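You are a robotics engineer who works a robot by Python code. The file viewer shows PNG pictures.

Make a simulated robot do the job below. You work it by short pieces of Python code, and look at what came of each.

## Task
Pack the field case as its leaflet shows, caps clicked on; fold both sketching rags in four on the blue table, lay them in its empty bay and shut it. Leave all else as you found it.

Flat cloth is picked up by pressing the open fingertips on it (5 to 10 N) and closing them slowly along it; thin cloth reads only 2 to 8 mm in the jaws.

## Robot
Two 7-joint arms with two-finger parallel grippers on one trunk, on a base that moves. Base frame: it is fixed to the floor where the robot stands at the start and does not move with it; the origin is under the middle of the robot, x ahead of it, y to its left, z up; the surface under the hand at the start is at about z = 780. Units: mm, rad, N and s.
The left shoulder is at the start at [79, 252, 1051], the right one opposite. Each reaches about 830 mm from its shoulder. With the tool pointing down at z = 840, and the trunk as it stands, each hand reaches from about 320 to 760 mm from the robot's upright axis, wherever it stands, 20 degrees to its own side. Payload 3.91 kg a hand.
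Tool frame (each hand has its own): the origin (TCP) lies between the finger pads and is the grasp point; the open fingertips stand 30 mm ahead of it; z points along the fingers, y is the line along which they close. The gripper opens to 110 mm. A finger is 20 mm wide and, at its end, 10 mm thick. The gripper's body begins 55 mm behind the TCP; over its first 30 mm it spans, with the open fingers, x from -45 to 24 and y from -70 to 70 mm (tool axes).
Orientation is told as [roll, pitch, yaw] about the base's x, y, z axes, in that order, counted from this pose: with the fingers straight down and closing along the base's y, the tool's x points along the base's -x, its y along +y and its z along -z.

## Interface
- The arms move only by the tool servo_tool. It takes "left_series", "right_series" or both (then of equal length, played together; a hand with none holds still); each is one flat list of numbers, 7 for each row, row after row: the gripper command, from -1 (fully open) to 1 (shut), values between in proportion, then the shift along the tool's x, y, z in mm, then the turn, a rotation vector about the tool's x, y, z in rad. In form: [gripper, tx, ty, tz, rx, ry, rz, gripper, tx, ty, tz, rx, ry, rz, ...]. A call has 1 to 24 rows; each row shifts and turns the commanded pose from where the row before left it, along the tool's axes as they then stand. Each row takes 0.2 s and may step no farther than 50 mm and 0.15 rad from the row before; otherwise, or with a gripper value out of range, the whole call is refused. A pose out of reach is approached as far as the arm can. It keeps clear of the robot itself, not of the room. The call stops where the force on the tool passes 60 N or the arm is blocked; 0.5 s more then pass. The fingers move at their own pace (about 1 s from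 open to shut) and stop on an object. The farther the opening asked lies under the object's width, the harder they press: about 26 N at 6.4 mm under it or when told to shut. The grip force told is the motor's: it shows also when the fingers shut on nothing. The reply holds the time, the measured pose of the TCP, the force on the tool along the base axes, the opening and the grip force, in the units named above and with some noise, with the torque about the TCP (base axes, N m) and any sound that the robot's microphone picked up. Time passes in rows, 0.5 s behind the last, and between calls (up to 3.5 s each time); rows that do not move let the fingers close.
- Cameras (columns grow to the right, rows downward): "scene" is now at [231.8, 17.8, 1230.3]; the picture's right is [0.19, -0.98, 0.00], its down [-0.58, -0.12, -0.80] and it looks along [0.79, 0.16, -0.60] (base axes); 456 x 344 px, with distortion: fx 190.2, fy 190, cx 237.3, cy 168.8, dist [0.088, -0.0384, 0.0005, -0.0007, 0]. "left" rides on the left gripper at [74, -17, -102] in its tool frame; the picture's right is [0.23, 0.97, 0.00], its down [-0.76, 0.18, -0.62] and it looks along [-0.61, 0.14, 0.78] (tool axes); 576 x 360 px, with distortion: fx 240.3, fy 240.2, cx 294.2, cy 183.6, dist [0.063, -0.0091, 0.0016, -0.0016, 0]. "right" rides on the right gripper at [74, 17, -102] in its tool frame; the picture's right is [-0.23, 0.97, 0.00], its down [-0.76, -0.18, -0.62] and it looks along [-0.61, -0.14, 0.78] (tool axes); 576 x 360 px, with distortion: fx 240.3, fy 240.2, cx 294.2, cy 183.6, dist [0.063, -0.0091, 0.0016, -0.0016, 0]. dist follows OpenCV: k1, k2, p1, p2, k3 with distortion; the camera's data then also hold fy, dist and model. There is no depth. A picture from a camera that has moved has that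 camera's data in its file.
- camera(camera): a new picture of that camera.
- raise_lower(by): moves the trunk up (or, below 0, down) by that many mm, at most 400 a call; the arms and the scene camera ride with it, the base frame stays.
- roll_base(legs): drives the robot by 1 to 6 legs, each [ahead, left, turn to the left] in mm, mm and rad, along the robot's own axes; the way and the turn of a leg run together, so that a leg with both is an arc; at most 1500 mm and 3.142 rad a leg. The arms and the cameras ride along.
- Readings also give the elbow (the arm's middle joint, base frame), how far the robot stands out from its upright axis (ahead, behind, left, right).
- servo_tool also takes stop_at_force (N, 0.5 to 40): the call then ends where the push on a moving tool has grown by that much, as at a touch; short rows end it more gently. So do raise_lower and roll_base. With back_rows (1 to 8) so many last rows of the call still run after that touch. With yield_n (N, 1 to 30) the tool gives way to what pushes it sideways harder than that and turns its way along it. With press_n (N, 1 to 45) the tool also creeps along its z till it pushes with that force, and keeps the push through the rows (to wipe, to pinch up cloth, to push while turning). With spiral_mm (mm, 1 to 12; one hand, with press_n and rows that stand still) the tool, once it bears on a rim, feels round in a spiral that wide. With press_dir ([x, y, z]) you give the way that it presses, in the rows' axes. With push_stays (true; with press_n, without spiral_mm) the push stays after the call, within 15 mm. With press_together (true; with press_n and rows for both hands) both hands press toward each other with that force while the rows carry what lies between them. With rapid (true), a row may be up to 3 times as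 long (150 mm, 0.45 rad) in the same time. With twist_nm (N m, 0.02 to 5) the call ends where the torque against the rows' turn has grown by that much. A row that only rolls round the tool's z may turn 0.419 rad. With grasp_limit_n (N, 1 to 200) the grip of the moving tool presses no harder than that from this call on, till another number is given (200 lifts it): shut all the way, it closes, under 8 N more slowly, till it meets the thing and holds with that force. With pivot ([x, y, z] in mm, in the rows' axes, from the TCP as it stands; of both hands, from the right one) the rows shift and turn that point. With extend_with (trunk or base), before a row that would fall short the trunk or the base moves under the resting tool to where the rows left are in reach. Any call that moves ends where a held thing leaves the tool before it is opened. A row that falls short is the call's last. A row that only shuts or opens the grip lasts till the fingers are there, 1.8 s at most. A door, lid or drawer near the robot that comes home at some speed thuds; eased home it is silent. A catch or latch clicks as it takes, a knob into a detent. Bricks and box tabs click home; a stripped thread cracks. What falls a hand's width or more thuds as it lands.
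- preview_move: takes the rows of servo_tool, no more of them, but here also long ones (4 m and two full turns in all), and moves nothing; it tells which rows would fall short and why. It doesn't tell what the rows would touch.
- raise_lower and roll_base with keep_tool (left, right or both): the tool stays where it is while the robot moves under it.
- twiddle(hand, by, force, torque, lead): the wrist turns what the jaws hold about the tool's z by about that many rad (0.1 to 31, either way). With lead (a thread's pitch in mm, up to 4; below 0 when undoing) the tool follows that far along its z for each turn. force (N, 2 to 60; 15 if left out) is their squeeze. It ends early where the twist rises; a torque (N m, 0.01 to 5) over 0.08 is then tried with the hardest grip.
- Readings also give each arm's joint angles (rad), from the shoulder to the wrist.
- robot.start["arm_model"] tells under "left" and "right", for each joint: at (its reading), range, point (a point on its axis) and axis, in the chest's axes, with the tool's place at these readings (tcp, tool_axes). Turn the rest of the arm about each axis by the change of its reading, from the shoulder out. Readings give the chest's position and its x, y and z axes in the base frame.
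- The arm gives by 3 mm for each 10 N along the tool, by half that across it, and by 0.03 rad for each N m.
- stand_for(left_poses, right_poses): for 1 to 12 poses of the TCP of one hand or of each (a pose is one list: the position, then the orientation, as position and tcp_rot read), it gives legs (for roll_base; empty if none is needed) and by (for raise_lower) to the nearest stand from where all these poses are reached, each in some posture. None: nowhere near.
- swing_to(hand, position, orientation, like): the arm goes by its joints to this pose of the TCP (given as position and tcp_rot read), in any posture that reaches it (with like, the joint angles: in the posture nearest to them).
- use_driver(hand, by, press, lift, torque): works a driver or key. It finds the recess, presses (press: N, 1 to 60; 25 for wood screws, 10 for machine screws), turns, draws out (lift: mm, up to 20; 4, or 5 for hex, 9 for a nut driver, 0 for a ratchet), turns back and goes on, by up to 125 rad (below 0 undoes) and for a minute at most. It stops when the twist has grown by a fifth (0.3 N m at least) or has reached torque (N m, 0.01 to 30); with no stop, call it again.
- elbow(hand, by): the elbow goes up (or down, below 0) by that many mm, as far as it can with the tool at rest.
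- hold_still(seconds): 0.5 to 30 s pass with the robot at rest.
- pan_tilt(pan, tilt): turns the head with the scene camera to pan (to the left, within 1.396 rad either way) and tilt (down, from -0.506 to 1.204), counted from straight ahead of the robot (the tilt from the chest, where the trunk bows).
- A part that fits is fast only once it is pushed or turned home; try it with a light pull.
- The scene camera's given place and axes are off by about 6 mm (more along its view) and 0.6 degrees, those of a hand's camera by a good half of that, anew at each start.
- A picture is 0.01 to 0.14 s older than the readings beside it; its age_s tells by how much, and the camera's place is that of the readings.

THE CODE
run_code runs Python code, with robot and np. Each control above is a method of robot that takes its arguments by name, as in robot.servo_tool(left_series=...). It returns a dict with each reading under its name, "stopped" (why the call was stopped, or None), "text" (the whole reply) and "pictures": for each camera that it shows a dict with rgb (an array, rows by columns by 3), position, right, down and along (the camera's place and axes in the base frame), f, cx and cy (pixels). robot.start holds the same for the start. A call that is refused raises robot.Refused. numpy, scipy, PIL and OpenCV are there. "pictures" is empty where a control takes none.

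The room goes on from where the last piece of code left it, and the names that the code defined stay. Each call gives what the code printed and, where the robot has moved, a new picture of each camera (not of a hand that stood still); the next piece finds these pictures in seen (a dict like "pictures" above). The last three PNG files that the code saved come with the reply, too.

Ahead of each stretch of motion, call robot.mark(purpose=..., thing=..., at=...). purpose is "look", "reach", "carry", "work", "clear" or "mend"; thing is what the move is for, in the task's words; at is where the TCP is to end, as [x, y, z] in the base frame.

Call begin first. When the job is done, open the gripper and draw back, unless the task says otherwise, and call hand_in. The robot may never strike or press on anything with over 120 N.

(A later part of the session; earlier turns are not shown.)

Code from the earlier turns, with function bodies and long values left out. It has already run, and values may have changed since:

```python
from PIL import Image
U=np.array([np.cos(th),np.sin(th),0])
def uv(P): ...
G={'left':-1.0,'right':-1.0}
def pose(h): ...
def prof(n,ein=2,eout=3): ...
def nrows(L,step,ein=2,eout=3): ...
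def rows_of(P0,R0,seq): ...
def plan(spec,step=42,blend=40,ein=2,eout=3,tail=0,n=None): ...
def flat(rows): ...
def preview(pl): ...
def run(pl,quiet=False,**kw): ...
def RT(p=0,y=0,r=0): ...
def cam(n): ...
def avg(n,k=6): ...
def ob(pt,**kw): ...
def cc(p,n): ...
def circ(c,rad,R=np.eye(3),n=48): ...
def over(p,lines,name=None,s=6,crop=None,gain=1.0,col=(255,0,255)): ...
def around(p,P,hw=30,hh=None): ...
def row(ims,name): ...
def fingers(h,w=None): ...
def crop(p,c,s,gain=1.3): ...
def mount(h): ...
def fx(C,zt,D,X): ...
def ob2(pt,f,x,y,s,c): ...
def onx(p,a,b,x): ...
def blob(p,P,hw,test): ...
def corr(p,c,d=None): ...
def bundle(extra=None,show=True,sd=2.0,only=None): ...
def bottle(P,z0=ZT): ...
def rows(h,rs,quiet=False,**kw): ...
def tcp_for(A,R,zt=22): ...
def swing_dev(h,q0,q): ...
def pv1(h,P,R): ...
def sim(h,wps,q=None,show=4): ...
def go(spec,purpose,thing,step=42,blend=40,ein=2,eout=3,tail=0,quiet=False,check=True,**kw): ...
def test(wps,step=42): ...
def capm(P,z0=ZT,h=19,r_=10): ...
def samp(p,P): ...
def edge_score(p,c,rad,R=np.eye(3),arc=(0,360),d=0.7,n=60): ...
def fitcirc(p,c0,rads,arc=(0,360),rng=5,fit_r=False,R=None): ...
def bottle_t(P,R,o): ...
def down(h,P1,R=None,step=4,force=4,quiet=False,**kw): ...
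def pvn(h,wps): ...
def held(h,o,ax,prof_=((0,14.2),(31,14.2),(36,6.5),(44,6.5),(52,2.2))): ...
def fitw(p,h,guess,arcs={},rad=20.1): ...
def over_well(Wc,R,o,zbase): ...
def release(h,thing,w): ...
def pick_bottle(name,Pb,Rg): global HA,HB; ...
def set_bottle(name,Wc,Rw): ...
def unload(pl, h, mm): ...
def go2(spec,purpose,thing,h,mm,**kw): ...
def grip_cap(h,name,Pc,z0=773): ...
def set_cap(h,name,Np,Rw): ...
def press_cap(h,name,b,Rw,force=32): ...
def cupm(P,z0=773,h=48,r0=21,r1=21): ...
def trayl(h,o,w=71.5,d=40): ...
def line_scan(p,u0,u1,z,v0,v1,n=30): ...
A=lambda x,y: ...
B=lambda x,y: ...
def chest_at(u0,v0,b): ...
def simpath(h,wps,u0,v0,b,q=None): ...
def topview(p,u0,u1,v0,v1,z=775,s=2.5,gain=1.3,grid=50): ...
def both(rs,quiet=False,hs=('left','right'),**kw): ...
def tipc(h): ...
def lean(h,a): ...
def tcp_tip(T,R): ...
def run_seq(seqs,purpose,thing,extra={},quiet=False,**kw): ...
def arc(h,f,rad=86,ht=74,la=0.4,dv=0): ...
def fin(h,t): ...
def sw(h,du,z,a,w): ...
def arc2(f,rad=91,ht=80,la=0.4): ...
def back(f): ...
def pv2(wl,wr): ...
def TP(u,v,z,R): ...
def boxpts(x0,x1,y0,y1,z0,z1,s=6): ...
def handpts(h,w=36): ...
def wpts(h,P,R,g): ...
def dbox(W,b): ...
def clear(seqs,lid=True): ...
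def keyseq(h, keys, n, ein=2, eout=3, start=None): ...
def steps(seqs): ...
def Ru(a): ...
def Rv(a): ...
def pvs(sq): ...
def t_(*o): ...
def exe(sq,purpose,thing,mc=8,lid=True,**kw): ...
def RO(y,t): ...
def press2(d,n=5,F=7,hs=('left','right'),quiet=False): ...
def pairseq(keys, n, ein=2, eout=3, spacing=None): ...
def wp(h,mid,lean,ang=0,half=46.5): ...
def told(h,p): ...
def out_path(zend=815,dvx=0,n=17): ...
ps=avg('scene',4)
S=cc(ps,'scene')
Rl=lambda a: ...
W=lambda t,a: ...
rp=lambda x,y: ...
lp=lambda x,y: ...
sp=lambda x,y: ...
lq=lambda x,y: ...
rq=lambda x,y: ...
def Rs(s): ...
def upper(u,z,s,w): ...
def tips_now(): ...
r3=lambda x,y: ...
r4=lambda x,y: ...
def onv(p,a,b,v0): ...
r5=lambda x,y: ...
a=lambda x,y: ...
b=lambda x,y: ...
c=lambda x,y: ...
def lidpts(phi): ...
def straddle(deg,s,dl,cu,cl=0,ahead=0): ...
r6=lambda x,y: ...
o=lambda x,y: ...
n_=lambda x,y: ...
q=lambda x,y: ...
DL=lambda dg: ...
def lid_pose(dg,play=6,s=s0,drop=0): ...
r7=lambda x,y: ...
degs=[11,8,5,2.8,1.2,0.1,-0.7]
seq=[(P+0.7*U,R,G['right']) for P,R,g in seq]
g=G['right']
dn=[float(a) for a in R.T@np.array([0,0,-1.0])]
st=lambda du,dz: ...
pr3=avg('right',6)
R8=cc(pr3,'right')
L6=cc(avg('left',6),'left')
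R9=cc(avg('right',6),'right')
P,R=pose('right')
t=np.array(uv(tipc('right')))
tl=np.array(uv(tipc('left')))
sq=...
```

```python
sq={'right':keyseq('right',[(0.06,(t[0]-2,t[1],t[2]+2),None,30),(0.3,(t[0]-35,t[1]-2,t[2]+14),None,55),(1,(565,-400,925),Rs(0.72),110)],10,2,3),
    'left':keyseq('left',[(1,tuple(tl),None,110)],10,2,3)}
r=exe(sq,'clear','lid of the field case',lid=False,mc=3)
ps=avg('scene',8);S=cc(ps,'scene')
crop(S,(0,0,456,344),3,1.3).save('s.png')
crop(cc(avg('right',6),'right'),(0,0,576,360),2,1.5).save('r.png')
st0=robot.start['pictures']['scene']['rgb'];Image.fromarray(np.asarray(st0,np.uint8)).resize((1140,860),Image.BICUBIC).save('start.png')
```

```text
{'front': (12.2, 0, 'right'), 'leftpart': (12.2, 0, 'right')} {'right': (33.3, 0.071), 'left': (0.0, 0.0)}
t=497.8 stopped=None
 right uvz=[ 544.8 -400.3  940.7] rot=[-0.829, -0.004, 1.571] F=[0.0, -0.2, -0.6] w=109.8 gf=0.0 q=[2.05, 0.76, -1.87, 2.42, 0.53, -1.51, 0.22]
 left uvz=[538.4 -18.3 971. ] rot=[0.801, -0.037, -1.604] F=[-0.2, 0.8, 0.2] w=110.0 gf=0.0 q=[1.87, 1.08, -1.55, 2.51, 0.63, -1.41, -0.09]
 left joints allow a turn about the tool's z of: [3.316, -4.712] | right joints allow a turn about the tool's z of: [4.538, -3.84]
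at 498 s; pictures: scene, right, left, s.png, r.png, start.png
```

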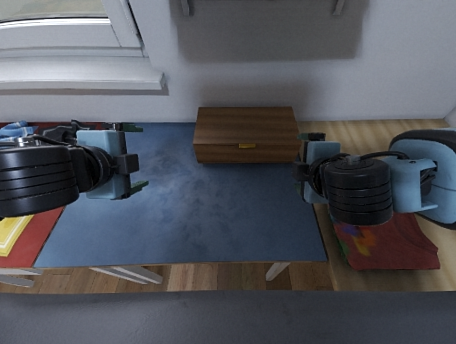

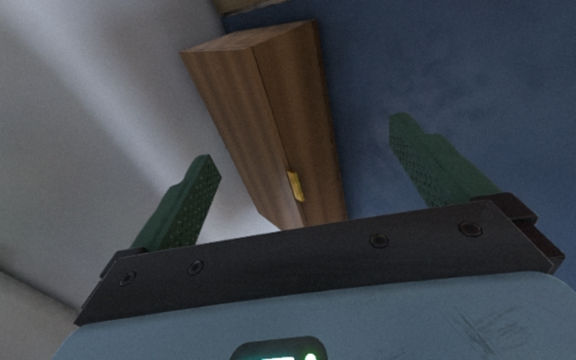

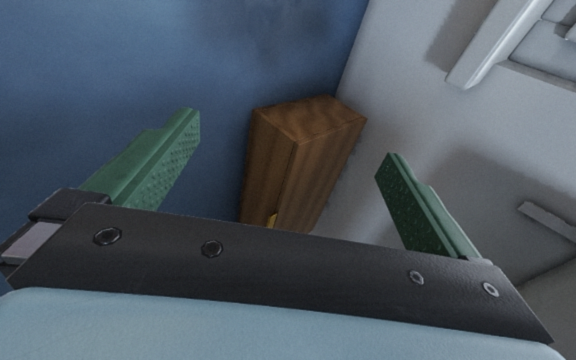

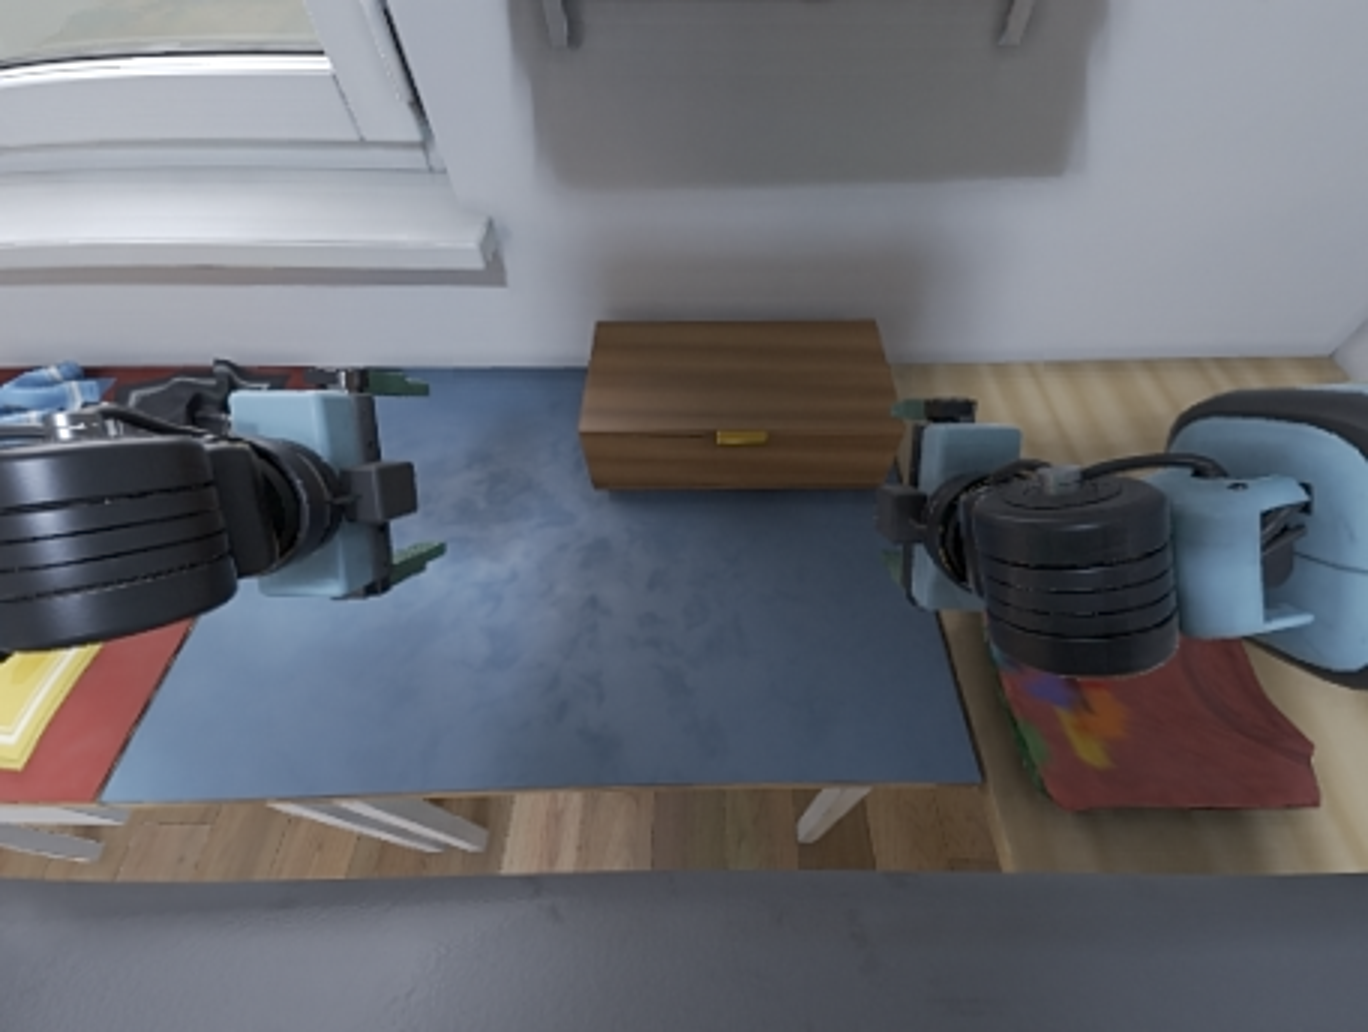

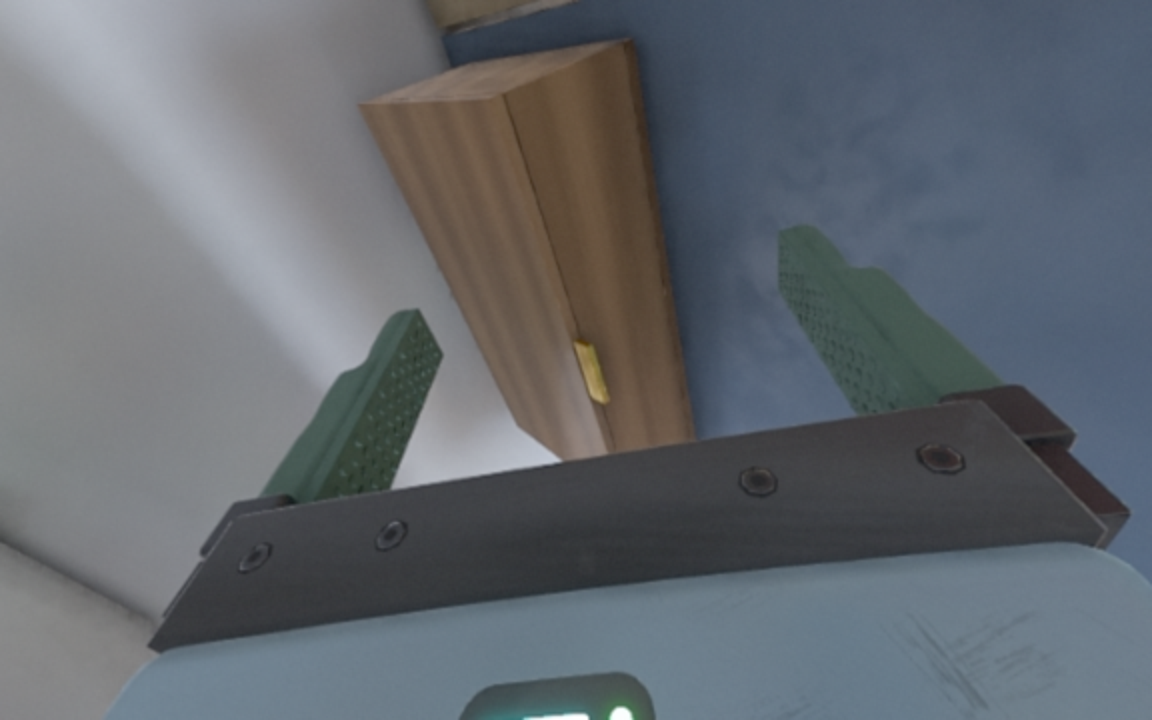

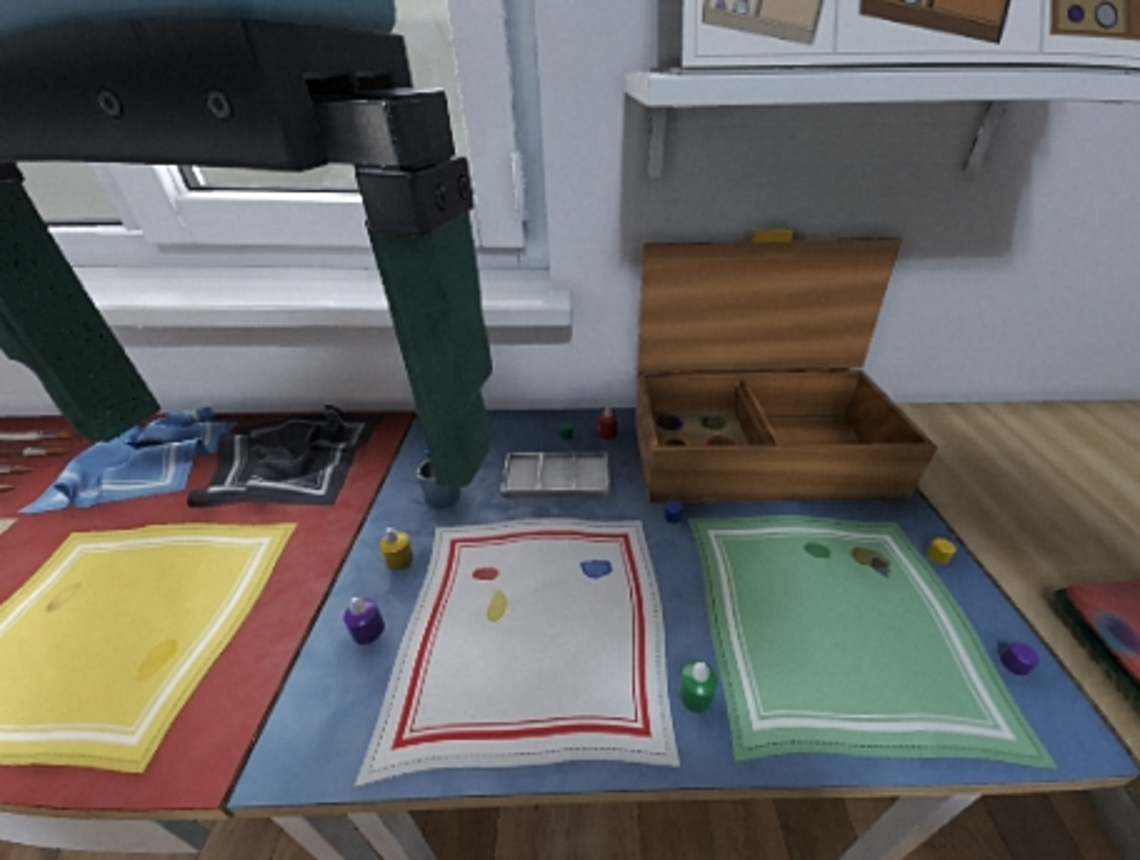

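Request:
hand_in()

```text
Handed in.
```

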